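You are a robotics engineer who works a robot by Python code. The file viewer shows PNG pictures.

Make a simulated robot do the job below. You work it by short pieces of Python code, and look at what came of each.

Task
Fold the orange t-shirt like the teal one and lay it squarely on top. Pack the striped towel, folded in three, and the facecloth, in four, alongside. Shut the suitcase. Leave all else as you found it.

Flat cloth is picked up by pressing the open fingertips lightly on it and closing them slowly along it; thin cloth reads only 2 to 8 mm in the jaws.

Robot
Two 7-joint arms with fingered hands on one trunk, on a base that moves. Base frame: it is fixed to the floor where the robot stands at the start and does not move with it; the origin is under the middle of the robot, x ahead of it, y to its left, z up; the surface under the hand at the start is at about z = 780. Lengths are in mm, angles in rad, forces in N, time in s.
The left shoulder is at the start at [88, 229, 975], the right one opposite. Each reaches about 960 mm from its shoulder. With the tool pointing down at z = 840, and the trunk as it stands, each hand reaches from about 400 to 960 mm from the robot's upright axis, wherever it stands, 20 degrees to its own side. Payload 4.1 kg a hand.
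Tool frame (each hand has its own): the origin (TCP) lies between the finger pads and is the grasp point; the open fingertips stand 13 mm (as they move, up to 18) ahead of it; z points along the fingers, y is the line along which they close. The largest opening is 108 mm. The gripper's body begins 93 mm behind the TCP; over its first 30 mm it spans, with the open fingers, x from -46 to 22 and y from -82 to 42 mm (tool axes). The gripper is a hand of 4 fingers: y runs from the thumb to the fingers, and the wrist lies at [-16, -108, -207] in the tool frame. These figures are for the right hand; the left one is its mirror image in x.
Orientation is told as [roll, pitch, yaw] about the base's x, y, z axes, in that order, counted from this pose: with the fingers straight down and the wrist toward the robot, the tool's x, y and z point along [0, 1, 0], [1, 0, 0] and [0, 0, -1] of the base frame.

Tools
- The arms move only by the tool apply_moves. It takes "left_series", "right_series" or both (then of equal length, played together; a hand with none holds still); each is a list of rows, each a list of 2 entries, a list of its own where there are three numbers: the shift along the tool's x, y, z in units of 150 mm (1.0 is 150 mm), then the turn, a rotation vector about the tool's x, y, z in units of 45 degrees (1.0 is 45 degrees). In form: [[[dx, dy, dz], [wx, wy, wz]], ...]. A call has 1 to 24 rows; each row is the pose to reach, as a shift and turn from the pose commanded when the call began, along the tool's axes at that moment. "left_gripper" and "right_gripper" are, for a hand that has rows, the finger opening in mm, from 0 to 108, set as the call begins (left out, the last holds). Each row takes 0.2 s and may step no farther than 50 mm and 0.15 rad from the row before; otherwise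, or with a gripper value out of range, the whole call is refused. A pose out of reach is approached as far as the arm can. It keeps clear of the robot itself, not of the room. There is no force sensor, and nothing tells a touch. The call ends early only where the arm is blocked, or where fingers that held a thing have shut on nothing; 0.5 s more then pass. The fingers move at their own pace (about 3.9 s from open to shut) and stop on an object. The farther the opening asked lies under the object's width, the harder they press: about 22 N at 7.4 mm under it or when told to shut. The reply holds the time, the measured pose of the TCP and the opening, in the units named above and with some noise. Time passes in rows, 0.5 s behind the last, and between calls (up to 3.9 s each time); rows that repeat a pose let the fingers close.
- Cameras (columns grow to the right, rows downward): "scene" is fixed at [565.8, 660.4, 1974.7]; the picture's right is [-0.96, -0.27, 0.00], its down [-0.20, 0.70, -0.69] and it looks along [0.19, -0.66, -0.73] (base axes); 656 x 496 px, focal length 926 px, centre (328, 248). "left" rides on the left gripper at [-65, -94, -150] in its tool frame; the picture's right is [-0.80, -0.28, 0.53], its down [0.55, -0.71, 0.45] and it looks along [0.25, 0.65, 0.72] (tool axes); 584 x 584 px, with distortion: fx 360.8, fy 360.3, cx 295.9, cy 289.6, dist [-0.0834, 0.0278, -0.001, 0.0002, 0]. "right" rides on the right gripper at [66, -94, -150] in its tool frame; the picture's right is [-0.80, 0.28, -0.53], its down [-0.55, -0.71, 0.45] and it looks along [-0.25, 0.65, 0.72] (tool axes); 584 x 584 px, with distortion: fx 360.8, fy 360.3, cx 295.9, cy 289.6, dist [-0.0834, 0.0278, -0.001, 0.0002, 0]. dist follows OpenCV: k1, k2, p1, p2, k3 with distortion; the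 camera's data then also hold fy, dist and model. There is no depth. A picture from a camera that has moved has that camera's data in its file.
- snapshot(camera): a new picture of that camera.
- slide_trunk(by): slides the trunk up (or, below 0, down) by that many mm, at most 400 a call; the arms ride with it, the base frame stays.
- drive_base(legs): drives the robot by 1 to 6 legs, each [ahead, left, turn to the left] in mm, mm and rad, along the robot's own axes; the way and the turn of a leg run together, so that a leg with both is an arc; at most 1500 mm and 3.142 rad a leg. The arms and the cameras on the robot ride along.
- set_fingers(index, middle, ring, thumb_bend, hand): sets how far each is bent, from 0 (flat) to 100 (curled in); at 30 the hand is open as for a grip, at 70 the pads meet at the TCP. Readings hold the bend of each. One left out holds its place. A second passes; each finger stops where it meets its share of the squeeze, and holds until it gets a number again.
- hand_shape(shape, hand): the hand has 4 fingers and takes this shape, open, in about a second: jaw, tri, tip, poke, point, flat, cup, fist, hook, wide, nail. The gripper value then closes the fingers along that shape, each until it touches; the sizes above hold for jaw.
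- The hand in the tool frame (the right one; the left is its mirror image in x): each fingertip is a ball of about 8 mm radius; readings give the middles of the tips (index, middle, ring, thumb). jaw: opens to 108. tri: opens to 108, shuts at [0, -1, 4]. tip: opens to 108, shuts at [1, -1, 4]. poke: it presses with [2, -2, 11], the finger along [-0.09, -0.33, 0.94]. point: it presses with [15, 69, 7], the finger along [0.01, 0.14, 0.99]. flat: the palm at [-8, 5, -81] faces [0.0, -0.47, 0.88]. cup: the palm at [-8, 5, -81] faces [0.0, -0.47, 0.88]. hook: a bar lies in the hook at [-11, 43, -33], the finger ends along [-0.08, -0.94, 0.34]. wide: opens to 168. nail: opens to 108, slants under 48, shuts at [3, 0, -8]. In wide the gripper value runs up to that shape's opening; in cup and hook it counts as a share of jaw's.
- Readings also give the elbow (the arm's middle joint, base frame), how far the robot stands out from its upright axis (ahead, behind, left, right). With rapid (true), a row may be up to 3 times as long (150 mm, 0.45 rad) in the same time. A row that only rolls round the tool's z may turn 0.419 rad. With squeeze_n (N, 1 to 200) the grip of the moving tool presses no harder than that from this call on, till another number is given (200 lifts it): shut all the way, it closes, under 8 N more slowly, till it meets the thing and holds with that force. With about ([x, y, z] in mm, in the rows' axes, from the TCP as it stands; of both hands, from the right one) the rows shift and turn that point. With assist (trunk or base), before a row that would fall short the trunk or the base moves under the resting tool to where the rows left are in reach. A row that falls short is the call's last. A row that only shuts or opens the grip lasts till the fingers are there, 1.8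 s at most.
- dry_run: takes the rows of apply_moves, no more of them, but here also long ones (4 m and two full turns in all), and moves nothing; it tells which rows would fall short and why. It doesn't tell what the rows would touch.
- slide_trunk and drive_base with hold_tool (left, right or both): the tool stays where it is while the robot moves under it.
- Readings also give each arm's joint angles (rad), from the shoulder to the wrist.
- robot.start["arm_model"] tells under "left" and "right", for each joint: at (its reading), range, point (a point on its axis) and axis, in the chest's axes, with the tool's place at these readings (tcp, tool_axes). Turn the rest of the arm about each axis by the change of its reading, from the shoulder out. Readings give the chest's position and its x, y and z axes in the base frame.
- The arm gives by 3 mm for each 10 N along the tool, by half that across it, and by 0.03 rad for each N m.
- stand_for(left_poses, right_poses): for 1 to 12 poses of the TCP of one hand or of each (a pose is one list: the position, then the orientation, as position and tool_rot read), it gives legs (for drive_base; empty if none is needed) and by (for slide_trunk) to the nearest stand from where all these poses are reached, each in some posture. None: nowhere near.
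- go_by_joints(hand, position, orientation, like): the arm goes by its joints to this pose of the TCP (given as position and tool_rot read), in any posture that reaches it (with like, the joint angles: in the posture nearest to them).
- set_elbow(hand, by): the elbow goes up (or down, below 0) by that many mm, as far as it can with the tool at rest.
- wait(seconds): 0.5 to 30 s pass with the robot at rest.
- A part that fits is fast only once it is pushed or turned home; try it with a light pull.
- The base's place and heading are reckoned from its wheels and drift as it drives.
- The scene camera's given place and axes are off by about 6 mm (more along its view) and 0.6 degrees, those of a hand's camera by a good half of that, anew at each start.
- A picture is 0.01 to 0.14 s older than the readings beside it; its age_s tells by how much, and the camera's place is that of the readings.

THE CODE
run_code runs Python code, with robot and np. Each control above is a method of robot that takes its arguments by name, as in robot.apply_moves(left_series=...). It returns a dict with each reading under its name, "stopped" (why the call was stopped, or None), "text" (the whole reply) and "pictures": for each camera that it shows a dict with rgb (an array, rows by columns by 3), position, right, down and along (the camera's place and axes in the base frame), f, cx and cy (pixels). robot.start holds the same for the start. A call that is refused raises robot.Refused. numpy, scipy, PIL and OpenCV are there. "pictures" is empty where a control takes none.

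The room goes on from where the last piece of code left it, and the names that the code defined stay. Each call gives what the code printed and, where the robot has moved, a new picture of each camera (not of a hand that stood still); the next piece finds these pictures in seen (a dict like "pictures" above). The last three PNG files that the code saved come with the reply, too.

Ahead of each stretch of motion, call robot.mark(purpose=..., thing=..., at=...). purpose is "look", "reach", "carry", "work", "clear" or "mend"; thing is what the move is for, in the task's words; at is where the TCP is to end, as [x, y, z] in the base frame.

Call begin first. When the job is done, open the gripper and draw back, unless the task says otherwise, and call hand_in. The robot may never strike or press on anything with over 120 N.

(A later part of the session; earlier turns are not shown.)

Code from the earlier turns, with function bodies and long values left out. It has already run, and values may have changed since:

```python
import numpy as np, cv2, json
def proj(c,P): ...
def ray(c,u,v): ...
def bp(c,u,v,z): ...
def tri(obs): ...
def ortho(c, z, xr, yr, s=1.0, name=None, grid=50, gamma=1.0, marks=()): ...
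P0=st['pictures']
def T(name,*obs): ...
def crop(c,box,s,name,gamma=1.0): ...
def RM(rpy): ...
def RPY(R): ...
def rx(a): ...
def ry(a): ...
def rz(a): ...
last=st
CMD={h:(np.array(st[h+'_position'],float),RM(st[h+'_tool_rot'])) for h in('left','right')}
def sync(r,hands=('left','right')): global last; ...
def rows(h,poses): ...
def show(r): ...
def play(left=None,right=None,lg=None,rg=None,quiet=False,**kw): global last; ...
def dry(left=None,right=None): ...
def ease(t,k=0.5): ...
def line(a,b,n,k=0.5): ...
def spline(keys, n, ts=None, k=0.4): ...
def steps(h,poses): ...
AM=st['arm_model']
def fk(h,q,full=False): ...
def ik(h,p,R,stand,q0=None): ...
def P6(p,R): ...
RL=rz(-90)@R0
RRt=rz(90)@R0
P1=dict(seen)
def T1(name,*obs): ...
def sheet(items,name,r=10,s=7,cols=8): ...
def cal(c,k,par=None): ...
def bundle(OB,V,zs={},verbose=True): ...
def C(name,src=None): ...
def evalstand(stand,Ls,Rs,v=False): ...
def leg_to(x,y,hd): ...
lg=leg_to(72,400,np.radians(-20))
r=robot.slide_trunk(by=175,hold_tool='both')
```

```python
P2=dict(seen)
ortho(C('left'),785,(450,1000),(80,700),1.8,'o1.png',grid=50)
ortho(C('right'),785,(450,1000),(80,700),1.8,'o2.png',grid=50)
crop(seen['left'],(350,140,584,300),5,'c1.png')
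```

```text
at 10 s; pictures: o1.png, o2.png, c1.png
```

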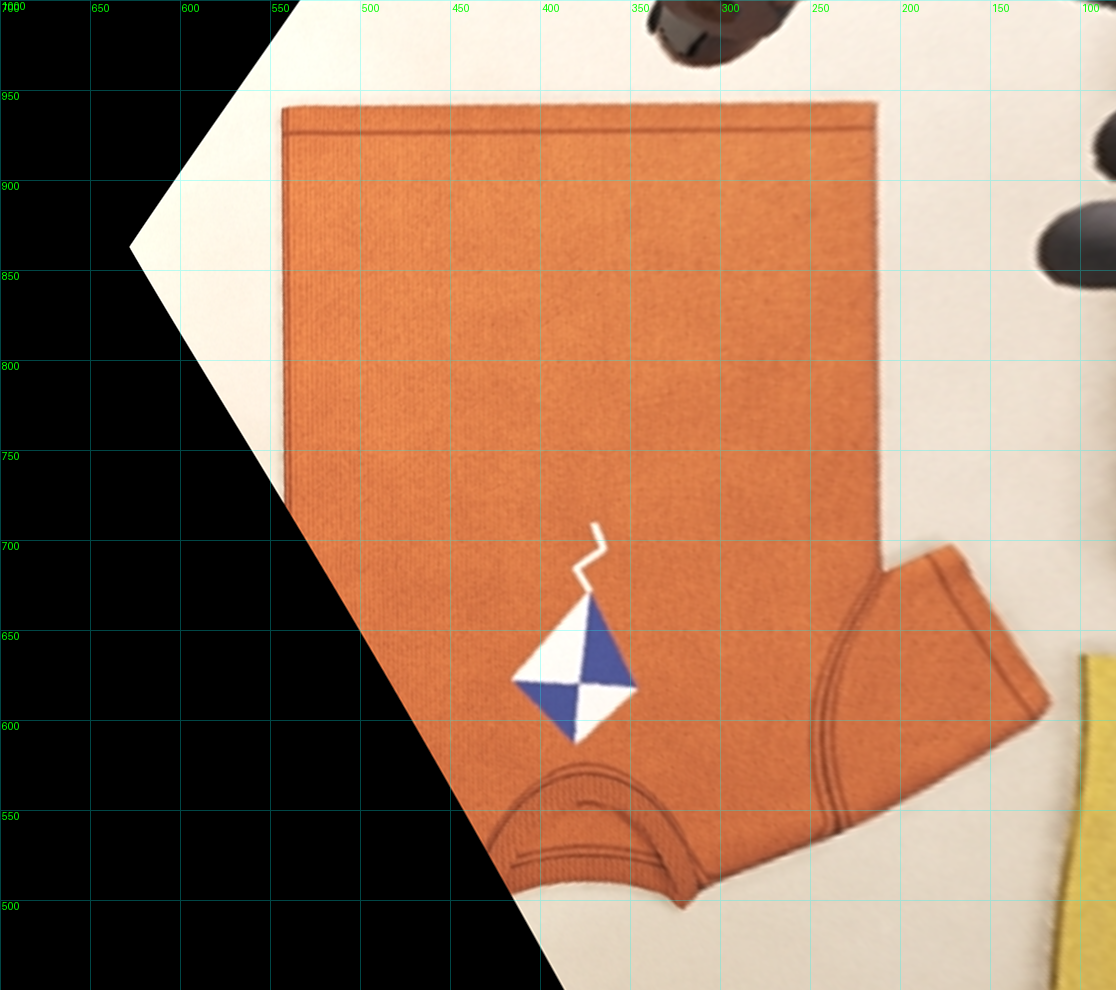

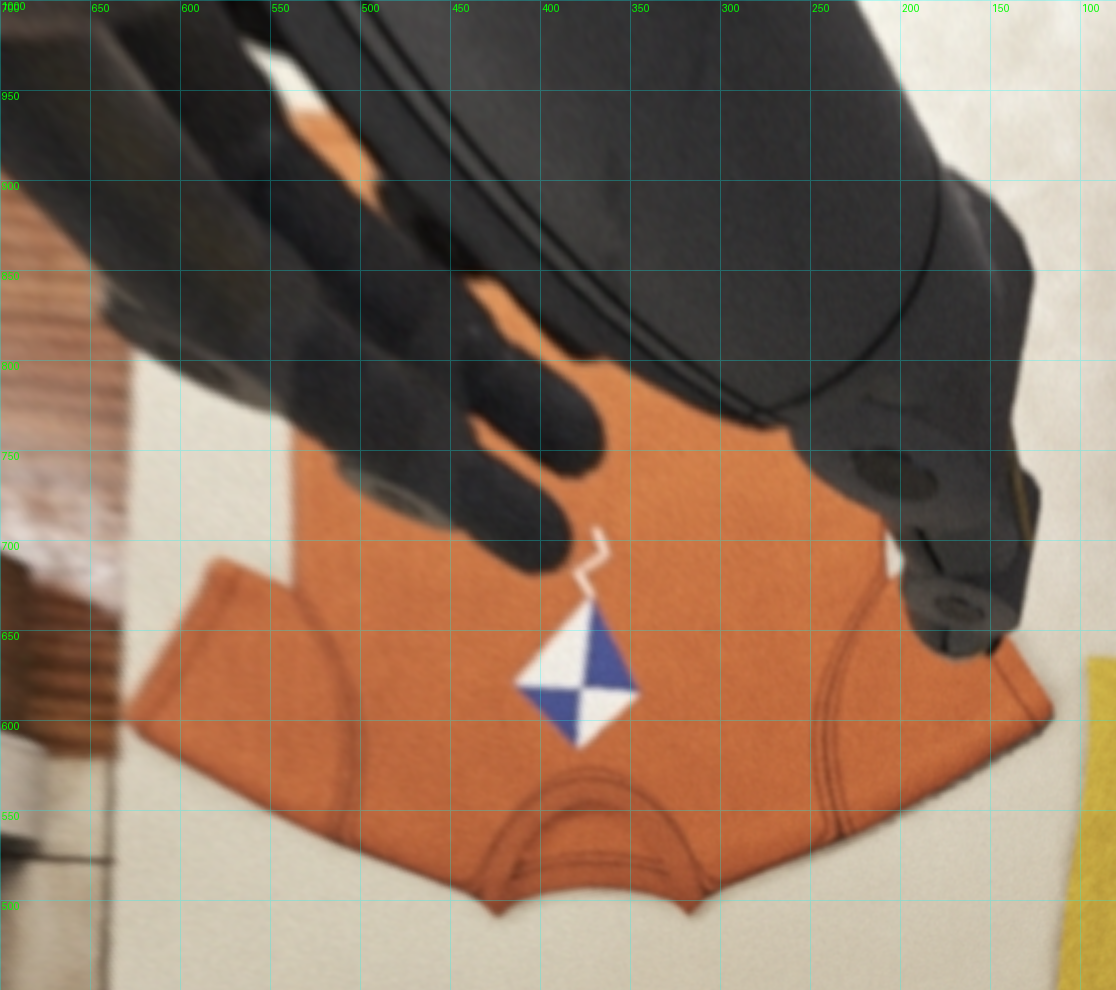

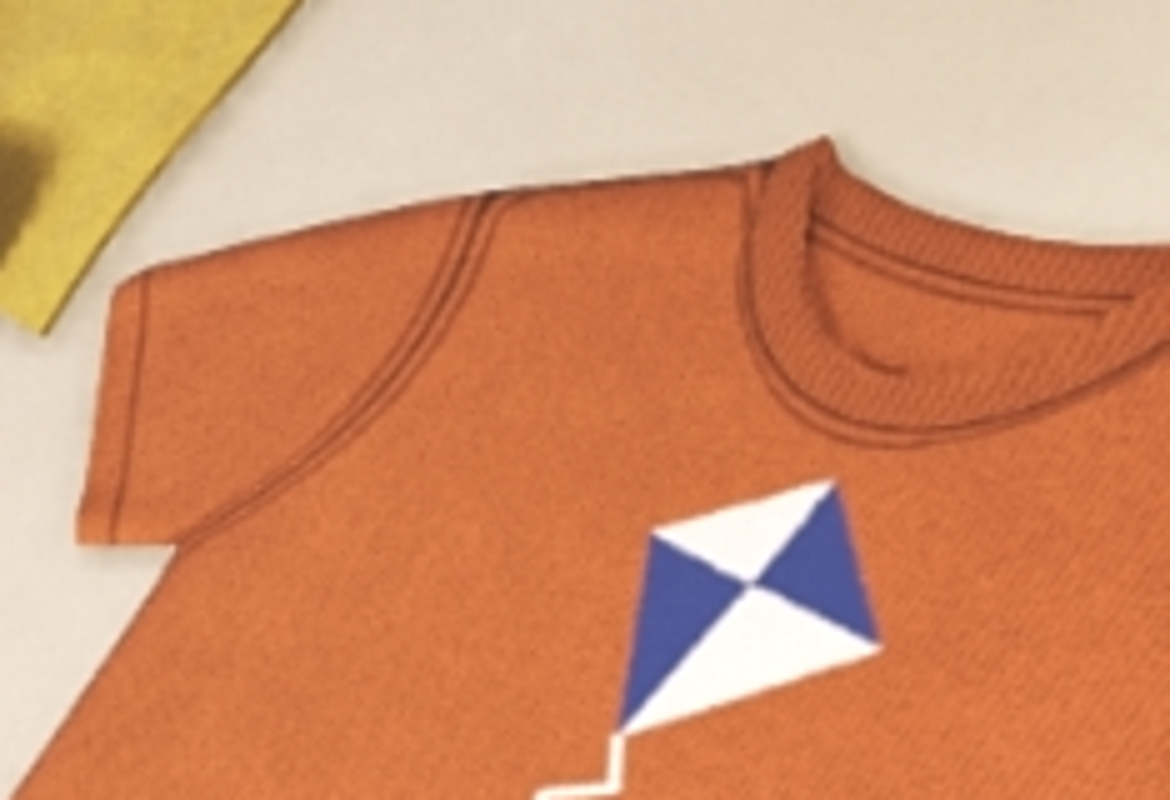

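```python
gl=np.array([918,467,803.]); gr=np.array([545,462.5,803.])
Lp=spline([CMD['left'],(gl+[-10,0,90],RL),(gl,RL)],14)
Rp=spline([CMD['right'],(gr+[-5,-30,100],RRt),(gr,RRt)],14)
print(steps('left',Lp),steps('right',Rp))
r=dry(Lp,Rp)
if 'short' not in r['text']:
    robot.mark(purpose='reach',thing='orange t-shirt',at=gl.tolist())
    r=play(Lp,Rp,lg=46,rg=46)
    print(r['left_fingertips'],r['right_fingertips'],r['left_bend'],r['right_bend'])
```

```text
(np.float64(29.6), 0.047) (np.float64(41.2), 0.04)
every row is in reach
left fingertips at the last pose, as now bent (base frame): [[910.0, 429.0, 800.0], [928.0, 429.0, 800.0], [945.0, 429.0, 804.0], [922.0, 505.0, 801.0]]
right fingertips at the last pose, as now bent (base frame): [[536.0, 500.0, 800.0], [555.0, 501.0, 800.0], [572.0, 501.0, 804.0], [549.0, 425.0, 801.0]]
t 13.6 stopped: None base [71.1, 395.3, -0.356] chest [76.2, 398.5, 1115.5]
  left [919.1, 467.2, 803.4] [0.0, 0.0, -1.574] w 46.1 err [1.1 0.2 0.4] elbow [605.0, 674.0, 1067.0] q [1.16, 0.86, -0.99, 0.87, 1.95, -1.22, -1.14]
  right [545.6, 463.4, 803.7] [0.0, 0.0, 1.567] w 45.8 err [0.6 0.9 0.7] elbow [442.0, 40.0, 1091.0] q [1.48, 0.28, -1.52, 1.85, 1.45, -0.71, -0.08]
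[[-7.5, 30.2, 4.5], [10.1, 31.1, 4.0], [26.9, 30.9, 0.2], [2.8, -30.7, 3.2]] [[9.6, 31.2, 3.4], [-10.5, 29.5, 4.4], [-26.5, 31.4, 1.0], [-3.2, -31.5, 2.7]] [53.0, 53.0, 53.0, 52.0] [53.0, 53.0, 53.0, 53.0]
at 14 s; pictures: scene, right, left
```

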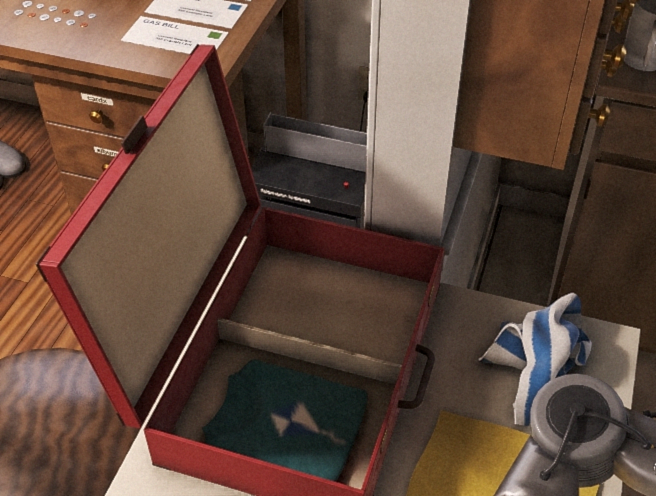

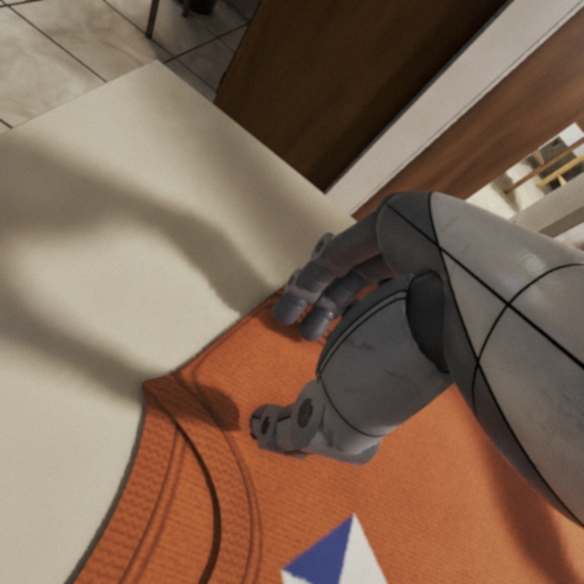

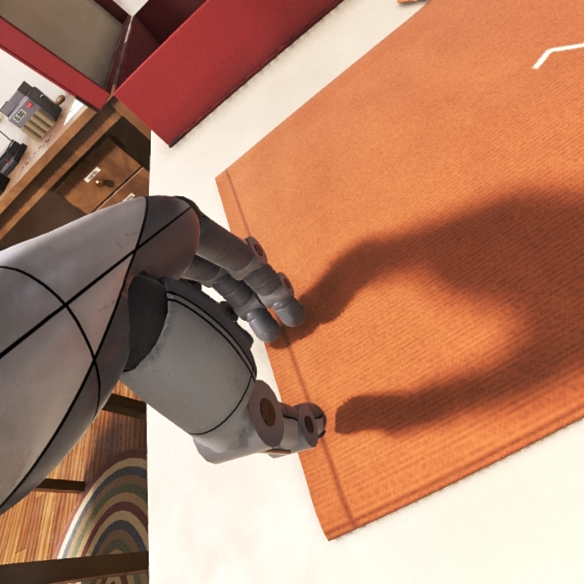

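```python
P3=dict(seen)
def tips(r,h):
    p=np.array(r[h+'_position']); R=RM(r[h+'_tool_rot']); return (p+np.array(r[h+'_fingertips'])@R.T).round(1).tolist()
def info(r,hs=('left','right')):
    for h in hs: print(h,'tips',tips(r,h),'bend',r[h+'_bend'])
gl=np.array([917,467,791.]); gr=np.array([545,462,791.])
r=play(line(CMD['left'],(gl,RL),3),line(CMD['right'],(gr,RRt),3)); info(r)
```

```text
t 14.5 stopped: None base [71.1, 395.3, -0.356] chest [75.4, 398.5, 1115.8]
  left [918.2, 466.6, 794.2] [0.002, -0.002, -1.574] w 46.1 err [ 1.2 -0.4  3.2] elbow [605.0, 672.0, 1062.0] q [1.15, 0.85, -0.99, 0.86, 1.95, -1.21, -1.15]
  right [545.2, 463.8, 794.2] [-0.002, 0.0, 1.567] w 45.8 err [0.2 1.8 3.2] elbow [441.0, 41.0, 1084.0] q [1.46, 0.28, -1.53, 1.84, 1.44, -0.71, -0.08]
left tips [[910.6, 436.4, 789.7], [927.6, 437.1, 790.5], [945.0, 435.6, 794.1], [921.1, 497.3, 790.9]] bend [53.0, 53.0, 53.0, 52.0]
right tips [[536.3, 494.0, 790.6], [555.8, 493.3, 789.8], [571.8, 495.1, 793.3], [548.1, 432.4, 791.0]] bend [53.0, 54.0, 53.0, 53.0]
at 14 s; pictures: scene, right, left
```

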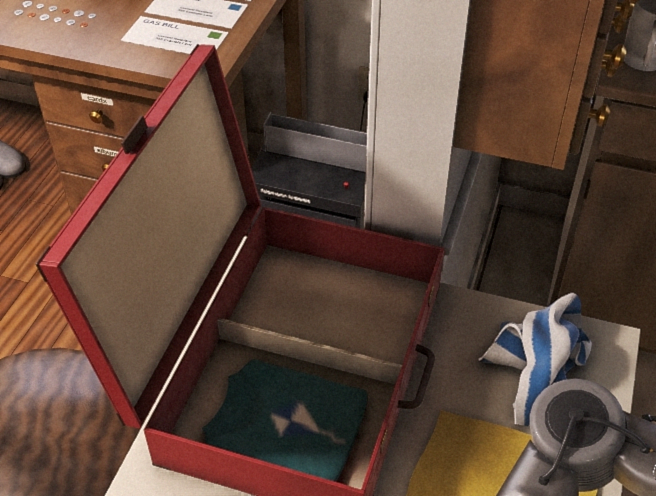

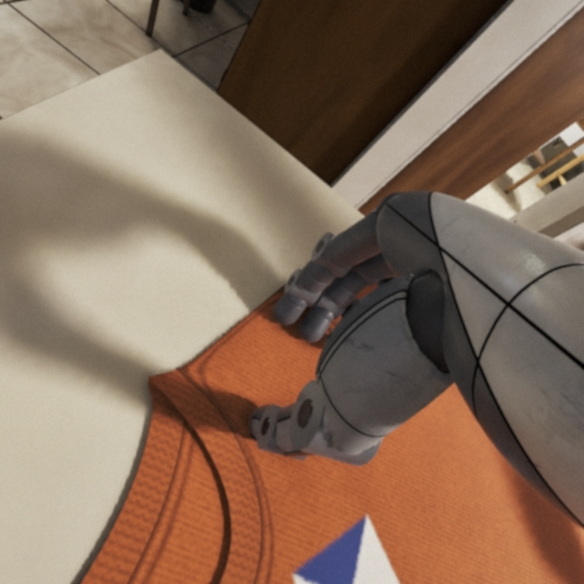

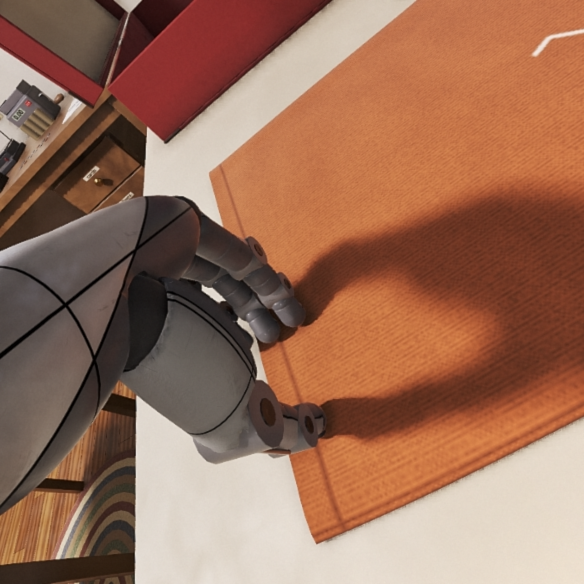

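```python
robot.mark(purpose='work',thing='orange t-shirt',at=gl.tolist())
r=play([CMD['left']]*9,[CMD['right']]*9,lg=0,rg=0); info(r)
```

```text
t 19.2 stopped: None base [71.1, 395.3, -0.356] chest [74.7, 398.3, 1115.6]
  left [917.8, 466.5, 795.6] [0.002, 0.0, -1.574] w 0.0 err [ 0.8 -0.5  4.6] elbow [605.0, 672.0, 1062.0] q [1.15, 0.85, -0.99, 0.86, 1.95, -1.22, -1.15]
  right [545.6, 463.5, 795.0] [-0.002, 0.0, 1.567] w 0.0 err [0.6 1.5 4. ] elbow [441.0, 42.0, 1084.0] q [1.46, 0.28, -1.53, 1.84, 1.44, -0.71, -0.09]
left tips [[908.9, 467.9, 792.2], [924.4, 463.2, 790.3], [945.1, 465.9, 794.1], [917.7, 476.7, 792.3]] bend [71.0, 71.0, 72.0, 70.0]
right tips [[536.1, 467.8, 789.6], [554.9, 466.9, 790.8], [572.4, 462.4, 794.7], [545.2, 452.1, 791.7]] bend [70.0, 71.0, 71.0, 70.0]
at 19 s; pictures: scene, right, left
```

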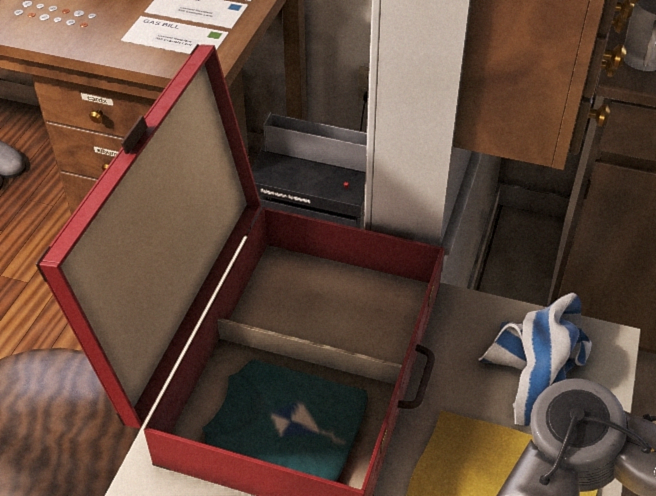

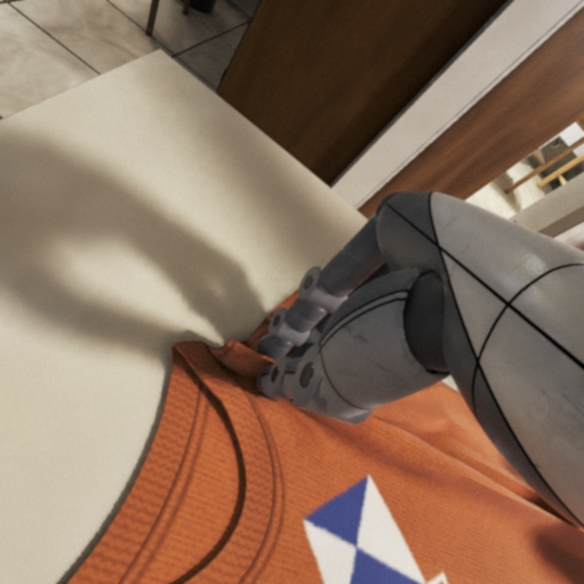

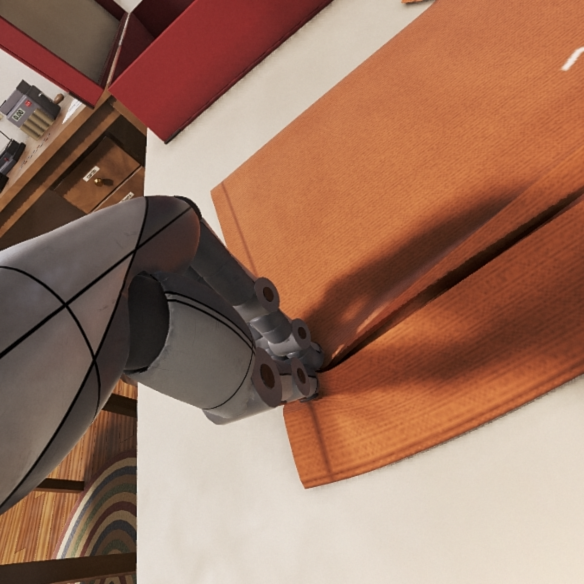

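```python
gl=np.array([912,470,880.]); gr=np.array([540,466,880.])
r=play(line(CMD['left'],(gl,RL),6),line(CMD['right'],(gr,RRt),6)); info(r)
```

```text
t 21.6 stopped: None base [71.1, 395.3, -0.356] chest [76.1, 398.5, 1118.8]
  left [912.2, 469.8, 881.5] [0.0, 0.0, -1.574] w 0.0 err [ 0.2 -0.2  1.5] elbow [602.0, 701.0, 1104.0] q [1.21, 0.96, -0.96, 1.02, 1.95, -1.28, -1.01]
  right [540.5, 466.3, 881.2] [0.0, 0.0, 1.567] w 0.0 err [0.5 0.3 1.2] elbow [443.0, 35.0, 1141.0] q [1.58, 0.33, -1.42, 1.92, 1.55, -0.78, -0.04]
left tips [[903.6, 471.4, 878.1], [918.3, 466.7, 875.0], [939.5, 469.2, 879.9], [911.1, 477.5, 878.3]] bend [71.0, 70.0, 72.0, 71.0]
right tips [[531.0, 470.6, 875.8], [550.3, 469.1, 878.7], [567.3, 465.2, 880.8], [539.1, 458.3, 876.9]] bend [70.0, 71.0, 71.0, 70.0]
at 22 s; pictures: scene, right, left
```

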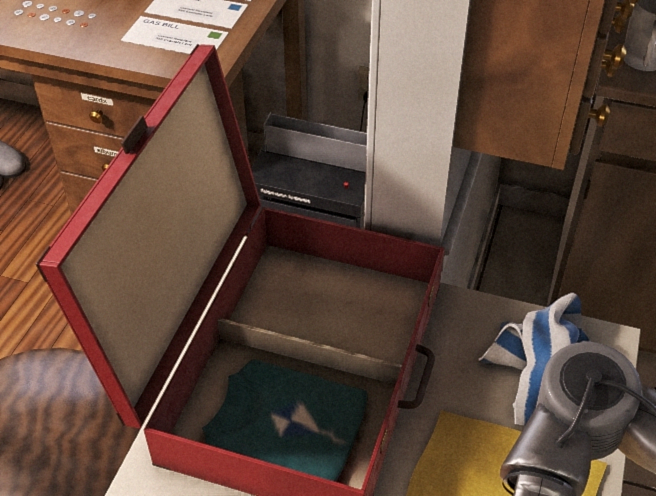

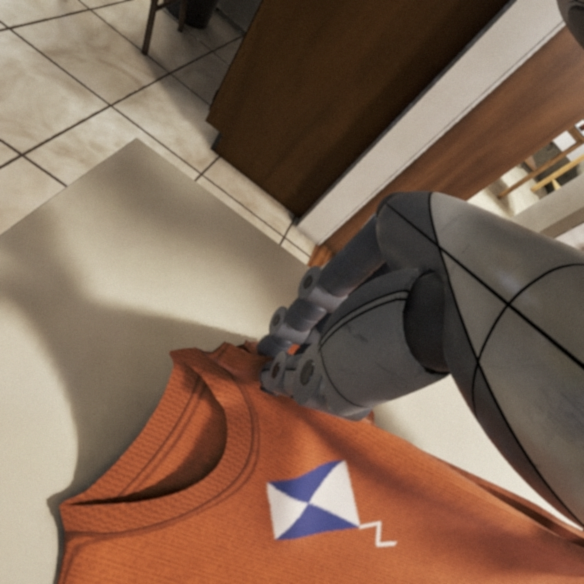

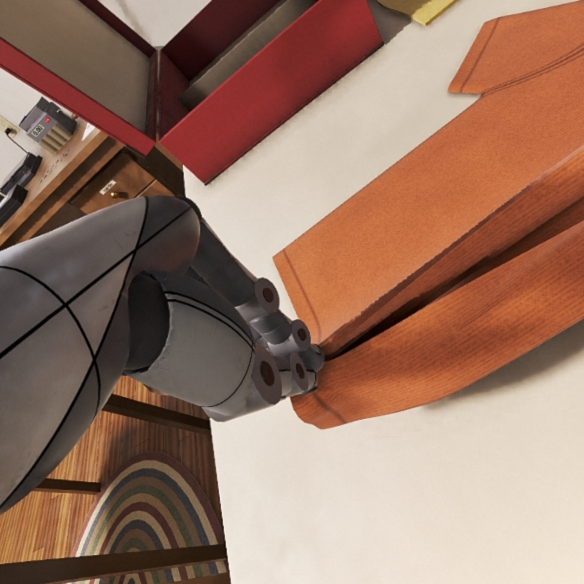

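```python
P4=dict(seen)
crop(seen['left'],(240,220,584,470),3.4,'c1.png',0.8)
crop(seen['right'],(30,300,584,584),2.2,'c2.png',0.8)
c=C('left')
for z in (785,800,815,830): print(z,bp(c,322,428,z).round(),bp(c,292,400,z).round(),bp(c,425,405,z).round(),bp(c,584,320,z).round())
print(bp(c,273,258,785))
ortho(c,785,(450,1000),(80,700),1.8,'o1.png',grid=50)
```

```text
785 [951. 470. 785.] [968. 438. 785.] [877. 491. 785.] [769. 494. 785.]
800 [945. 476. 800.] [960. 446. 800.] [875. 496. 800.] [774. 498. 800.]
815 [939. 482. 815.] [953. 454. 815.] [873. 500. 815.] [779. 502. 815.]
830 [932. 488. 830.] [946. 461. 830.] [871. 505. 830.] [783. 507. 830.]
[938.94347511 286.32076129 785.        ]
at 22 s; pictures: c1.png, c2.png, o1.png
```

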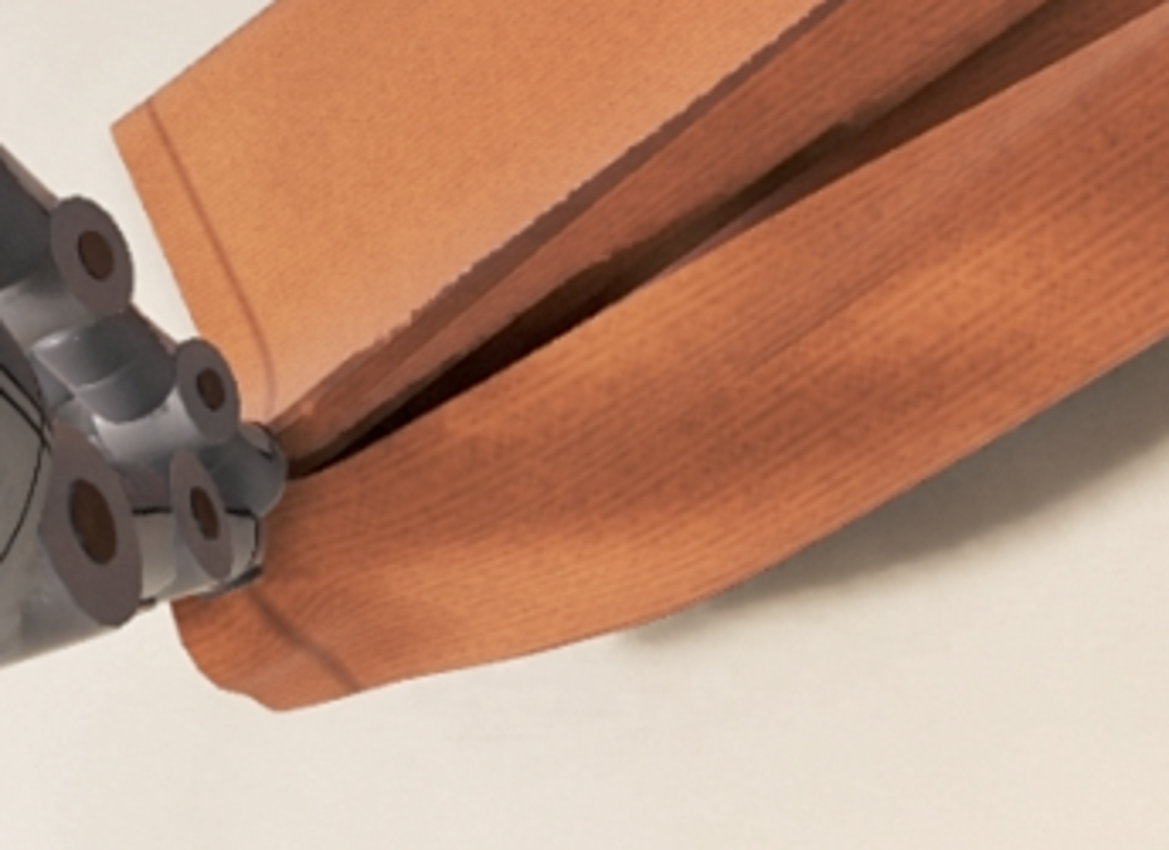

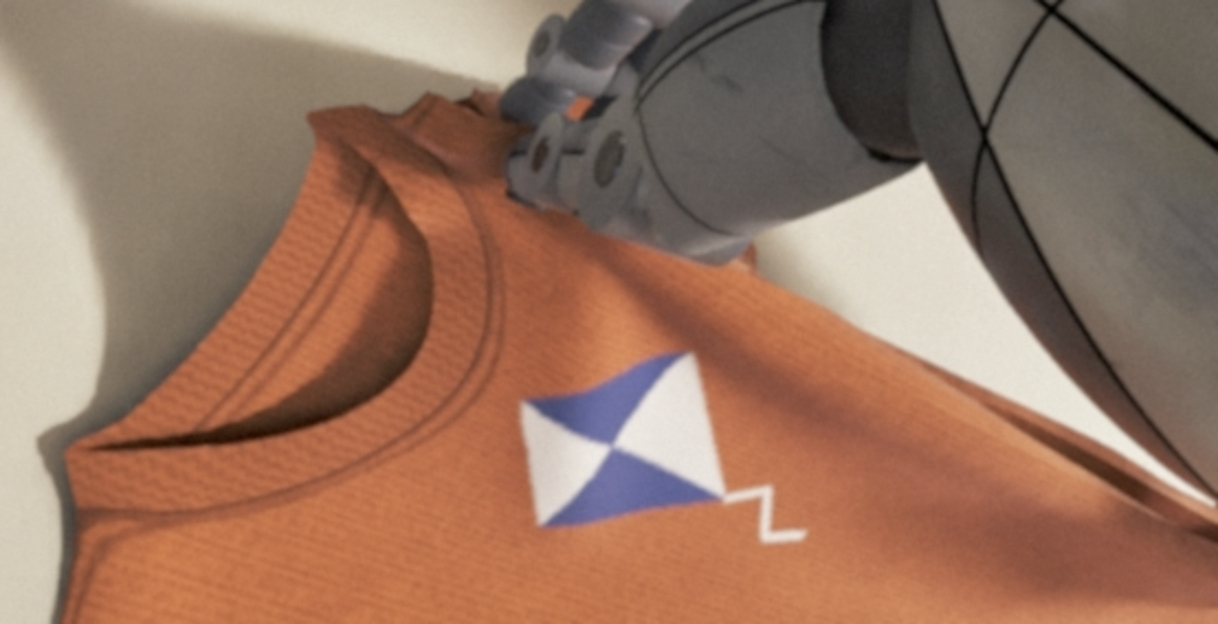

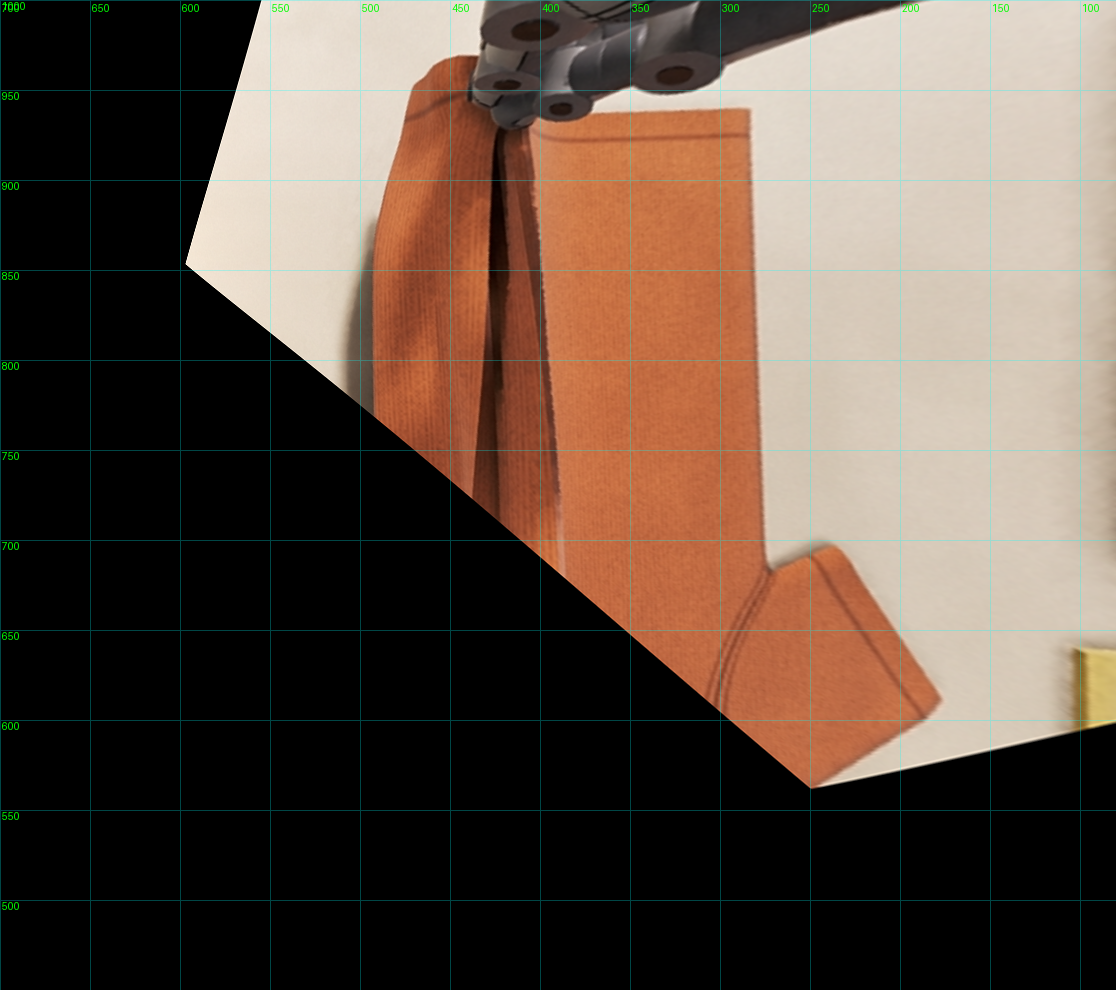

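```python
DX=np.array([373,4,0.])
keys=[np.array([530,475,970.]),np.array([495,530,1080.]),np.array([470,590,1135.])]
Lp=spline([CMD['left']]+[(k+DX,RL) for k in keys],18)
Rp=spline([CMD['right']]+[(k,RRt) for k in keys],18)
print(steps('left',Lp),steps('right',Rp))
r=dry(Lp,Rp)
if 'short' not in r['text']:
    robot.mark(purpose='work',thing='orange t-shirt',at=(keys[-1]+DX).tolist())
    r=play(Lp,Rp); info(r)
```

```text
(np.float64(21.5), 0.0) (np.float64(21.5), 0.0)
every row is in reach
left fingertips at the last pose, as now bent (base frame): [[834.0, 595.0, 1133.0], [850.0, 589.0, 1130.0], [870.0, 593.0, 1135.0], [842.0, 601.0, 1133.0]]
right fingertips at the last pose, as now bent (base frame): [[461.0, 595.0, 1131.0], [480.0, 593.0, 1133.0], [497.0, 590.0, 1135.0], [469.0, 582.0, 1132.0]]
t 25.9 stopped: None base [71.1, 395.3, -0.356] chest [75.4, 400.2, 1117.8]
  left [842.5, 593.6, 1137.0] [0.002, -0.002, -1.574] w 0.0 err [-0.5 -0.4  2. ] elbow [547.0, 795.1, 1224.0] q [1.45, 1.33, -0.87, 1.2, 2.13, -1.65, -0.85]
  right [469.4, 590.8, 1136.4] [0.0, 0.002, 1.569] w 0.0 err [-0.6  0.8  1.4] elbow [425.0, 144.0, 1305.0] q [2.03, 0.21, -1.04, 1.76, 1.91, -1.0, 0.14]
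left tips [[833.9, 595.2, 1133.6], [848.6, 590.5, 1130.5], [869.4, 592.7, 1137.5], [841.4, 601.3, 1133.8]] bend [71.0, 70.0, 72.0, 71.0]
right tips [[459.9, 595.1, 1131.0], [479.2, 593.6, 1133.9], [496.2, 589.8, 1136.0], [468.0, 582.8, 1132.1]] bend [70.0, 71.0, 71.0, 70.0]
at 26 s; pictures: scene, right, left
```

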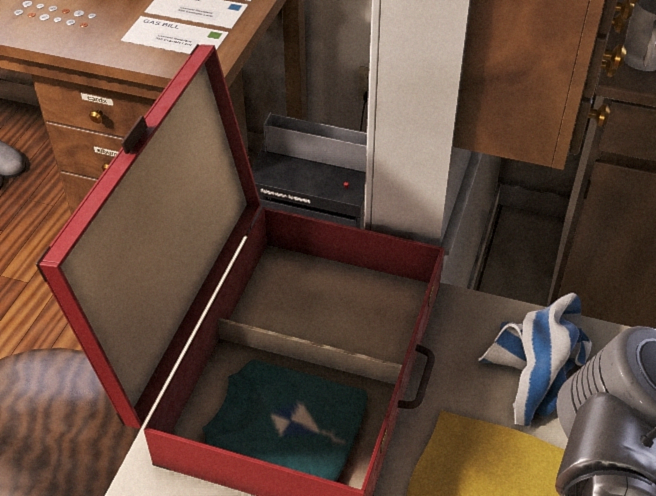

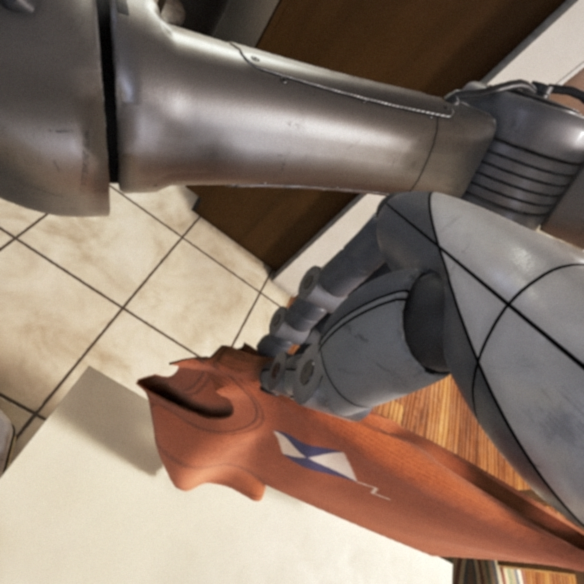

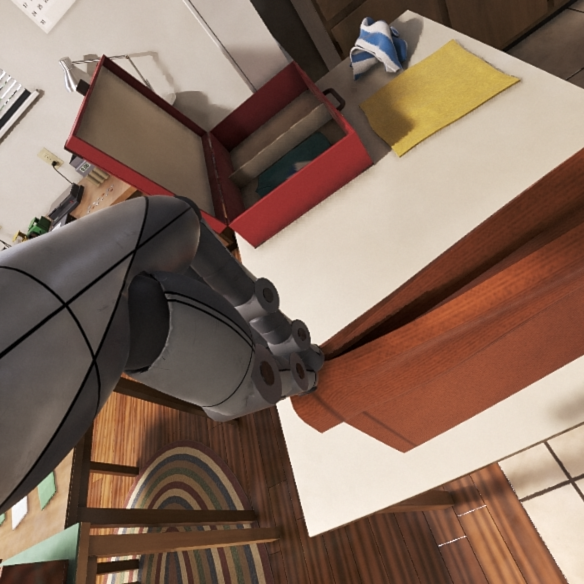

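```python
keys=[(np.array([470,480,1040.]),0),(np.array([470,360,925.]),8),(np.array([470,265,835.]),20),(np.array([470,218,808.]),25)]
DX=np.array([374,0,0.])
Lp=spline([CMD['left']]+[(k+DX,rx(a)@RL) for k,a in keys],24)
Rp=spline([CMD['right']]+[(k,rx(a)@RRt) for k,a in keys],24)
print(steps('left',Lp),steps('right',Rp))
r=dry(Lp,Rp)
if 'short' not in r['text']:
    robot.mark(purpose='work',thing='orange t-shirt',at=(keys[-1][0]+DX).tolist())
    r=play(Lp,Rp); info(r)
```

```text
(np.float64(25.6), 0.039) (np.float64(25.4), 0.039)
every row is in reach
left fingertips at the last pose, as now bent (base frame): [[835.0, 221.0, 807.0], [851.0, 217.0, 802.0], [871.0, 218.0, 808.0], [843.0, 226.0, 809.0]]
right fingertips at the last pose, as now bent (base frame): [[461.0, 225.0, 806.0], [480.0, 223.0, 807.0], [497.0, 219.0, 808.0], [469.0, 213.0, 802.0]]
t 34.3 stopped: None base [71.1, 395.3, -0.356] chest [75.2, 396.0, 1117.7]
  left [843.6, 218.8, 808.6] [0.003, 0.436, -1.571] w 0.0 err [-0.4  0.8  0.6] elbow [594.0, 452.0, 1092.0] q [1.44, 0.34, -1.3, 0.71, 1.64, -1.28, -0.61]
  right [471.0, 219.9, 808.9] [0.005, -0.436, 1.567] w 0.0 err [1.  1.9 0.9] elbow [234.0, -187.0, 1027.0] q [0.96, 0.97, -1.15, 2.12, 2.11, -0.74, -1.03]
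left tips [[835.0, 221.7, 806.2], [849.7, 218.7, 801.4], [870.5, 217.9, 808.7], [842.5, 227.1, 808.9]] bend [71.0, 70.0, 72.0, 71.0]
right tips [[461.5, 226.1, 805.9], [480.8, 223.5, 807.8], [497.8, 219.1, 808.0], [469.6, 214.5, 801.6]] bend [69.0, 71.0, 71.0, 70.0]
at 34 s; pictures: scene, right, left
```

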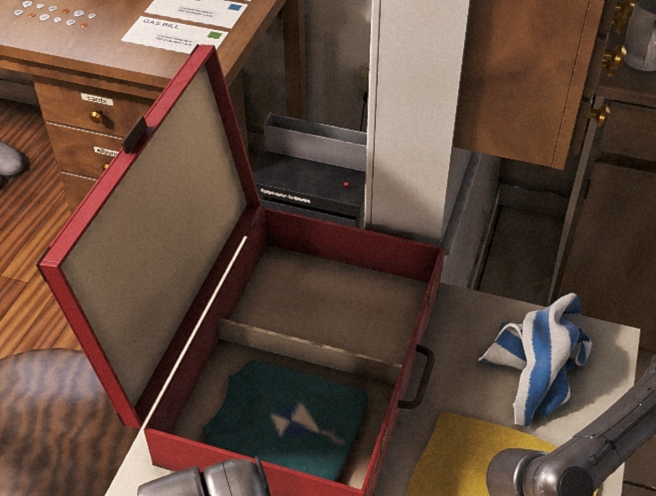

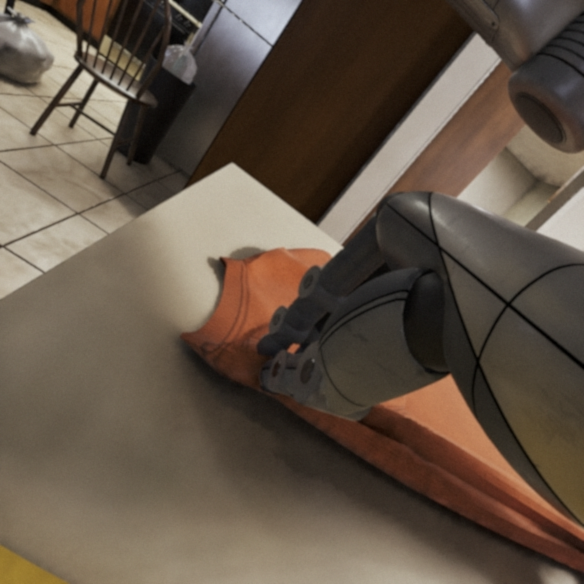

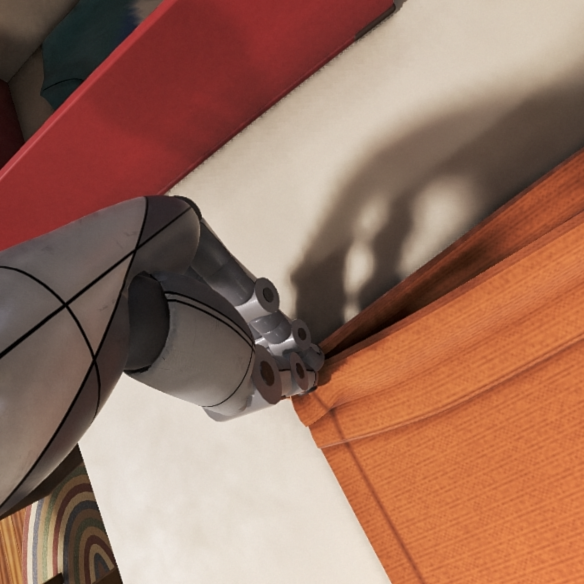

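```python
robot.mark(purpose='clear',thing='orange t-shirt',at=[830,380,1000])
r=play([CMD['left']]*4,[CMD['right']]*4,lg=28,rg=28,quiet=True)
pl,pr=CMD['left'][0],CMD['right'][0]
Lp=spline([CMD['left'],(pl+[0,-20,40],rx(25)@RL),(pl+[-5,20,130],rx(15)@RL),(np.array([830,400,1010.]),RL)],14)
Rp=spline([CMD['right'],(pr+[0,-20,40],rx(25)@RRt),(pr+[0,20,130],rx(15)@RRt),(np.array([520,330,1010.]),RRt)],14)
print(steps('left',Lp),steps('right',Rp))
r=play(Lp,Rp)
def look(z=785,xr=(350,1000),yr=(80,700),s=1.6,cams=('left','right'),grid=50,gamma=1.0,marks=()):
    out={}
    for i,n in enumerate(cams):
        out[n]=list(robot.snapshot(camera=n)['pictures'].values())[0]
        ortho(cal(out[n],n[0].upper()),z,xr,yr,s,f'o{i+1}.png',grid=grid,gamma=gamma,marks=marks)
    return out
P5=look()
```

```text
(np.float64(28.5), 0.048) (np.float64(24.8), 0.047)
t 40.4 stopped: None base [71.1, 395.3, -0.356] chest [75.5, 397.6, 1118.6]
  left [829.7, 400.6, 1010.8] [0.003, 0.0, -1.571] w 27.8 err [-0.3  0.6  0.8] elbow [588.0, 738.0, 1168.0] q [1.35, 1.12, -0.99, 1.49, 1.96, -1.24, -0.58]
  right [519.6, 330.8, 1011.3] [-0.002, 0.002, 1.569] w 29.3 err [-0.4  0.8  1.3] elbow [372.0, -81.0, 1226.0] q [1.67, 0.73, -1.22, 2.11, 1.95, -0.93, -0.24]
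at 40 s; pictures: scene, right, left, o1.png, o2.png
```

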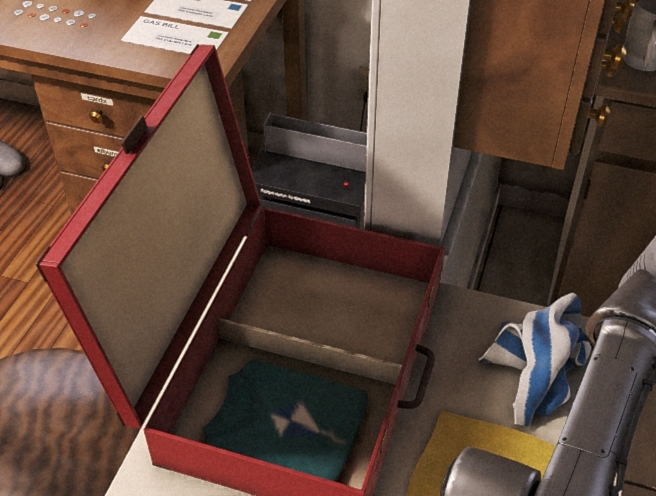

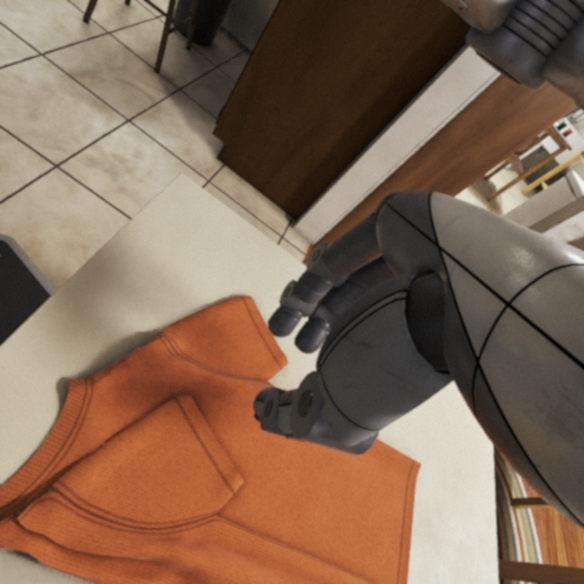

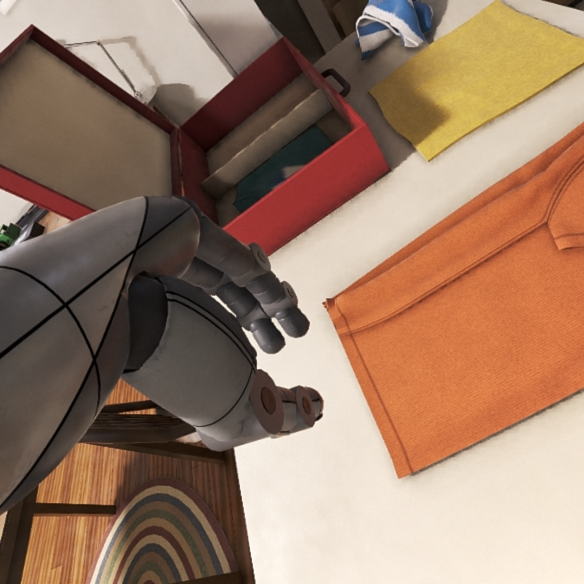

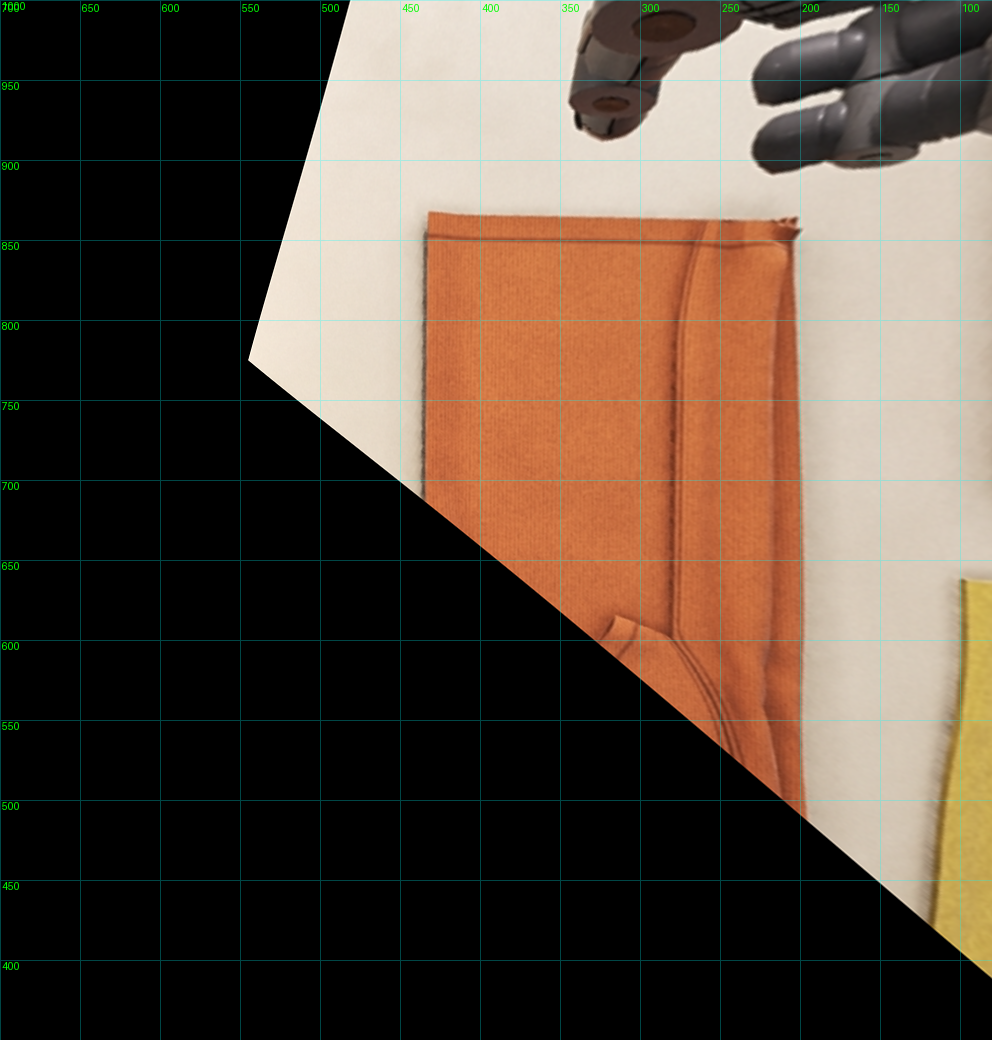

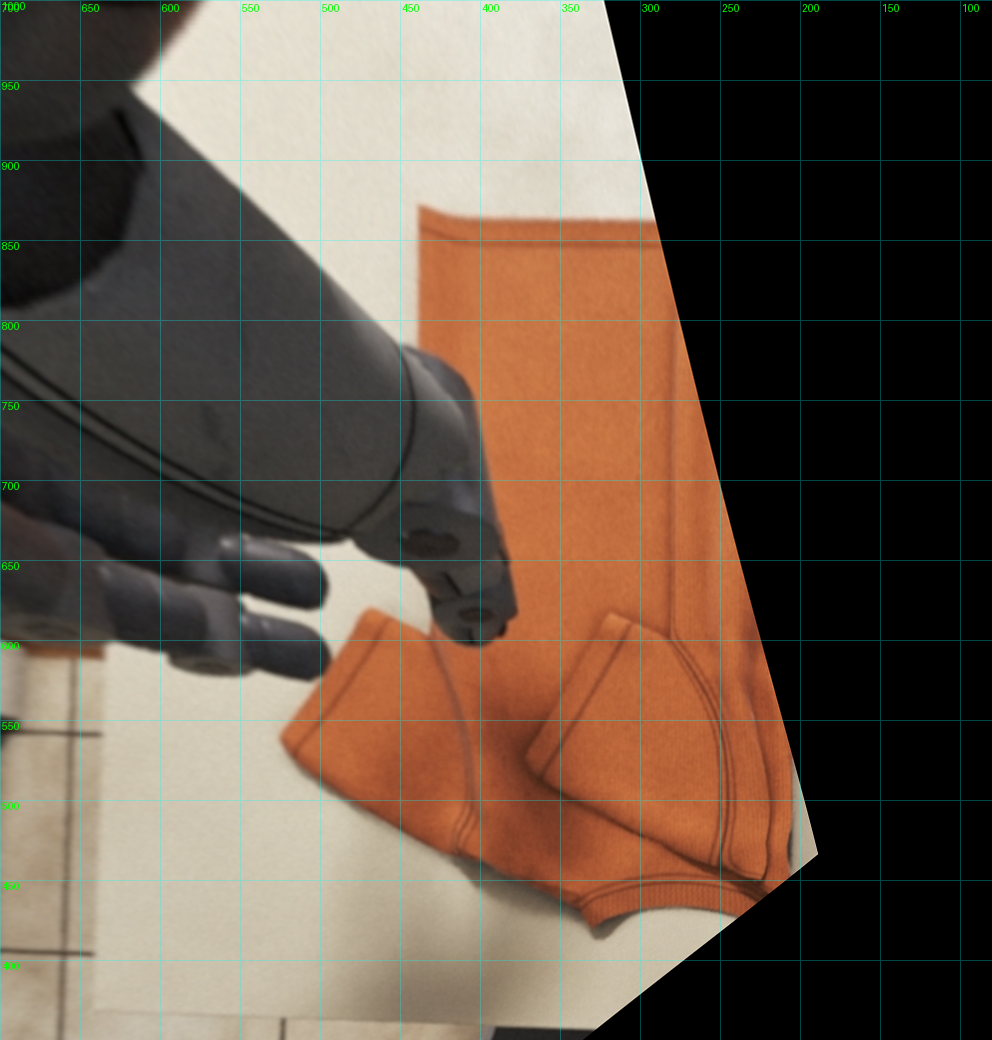

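```python
crop(P5['left'],(300,110,584,370),4,'c1.png',0.9)
crop(P5['right'],(0,280,330,584),3.4,'c2.png',0.8)
cl,cr=cal(P5['left'],'L'),cal(P5['right'],'R')
T1('hem corner B',(cl,398.5,478),(cr,419.5,463))
T1('armpit A',(cl,546,221),(cr,219,514))
T1('sleeve A',(cl,559,249),(cr,244,483))
```

```text
hem corner B [865. 434. 791.] [1.6 1.6]
armpit A [603. 282. 789.] [0.4 0.4]
sleeve A [617. 317. 789.] [0. 0.]
at 40 s; pictures: c1.png, c2.png
```

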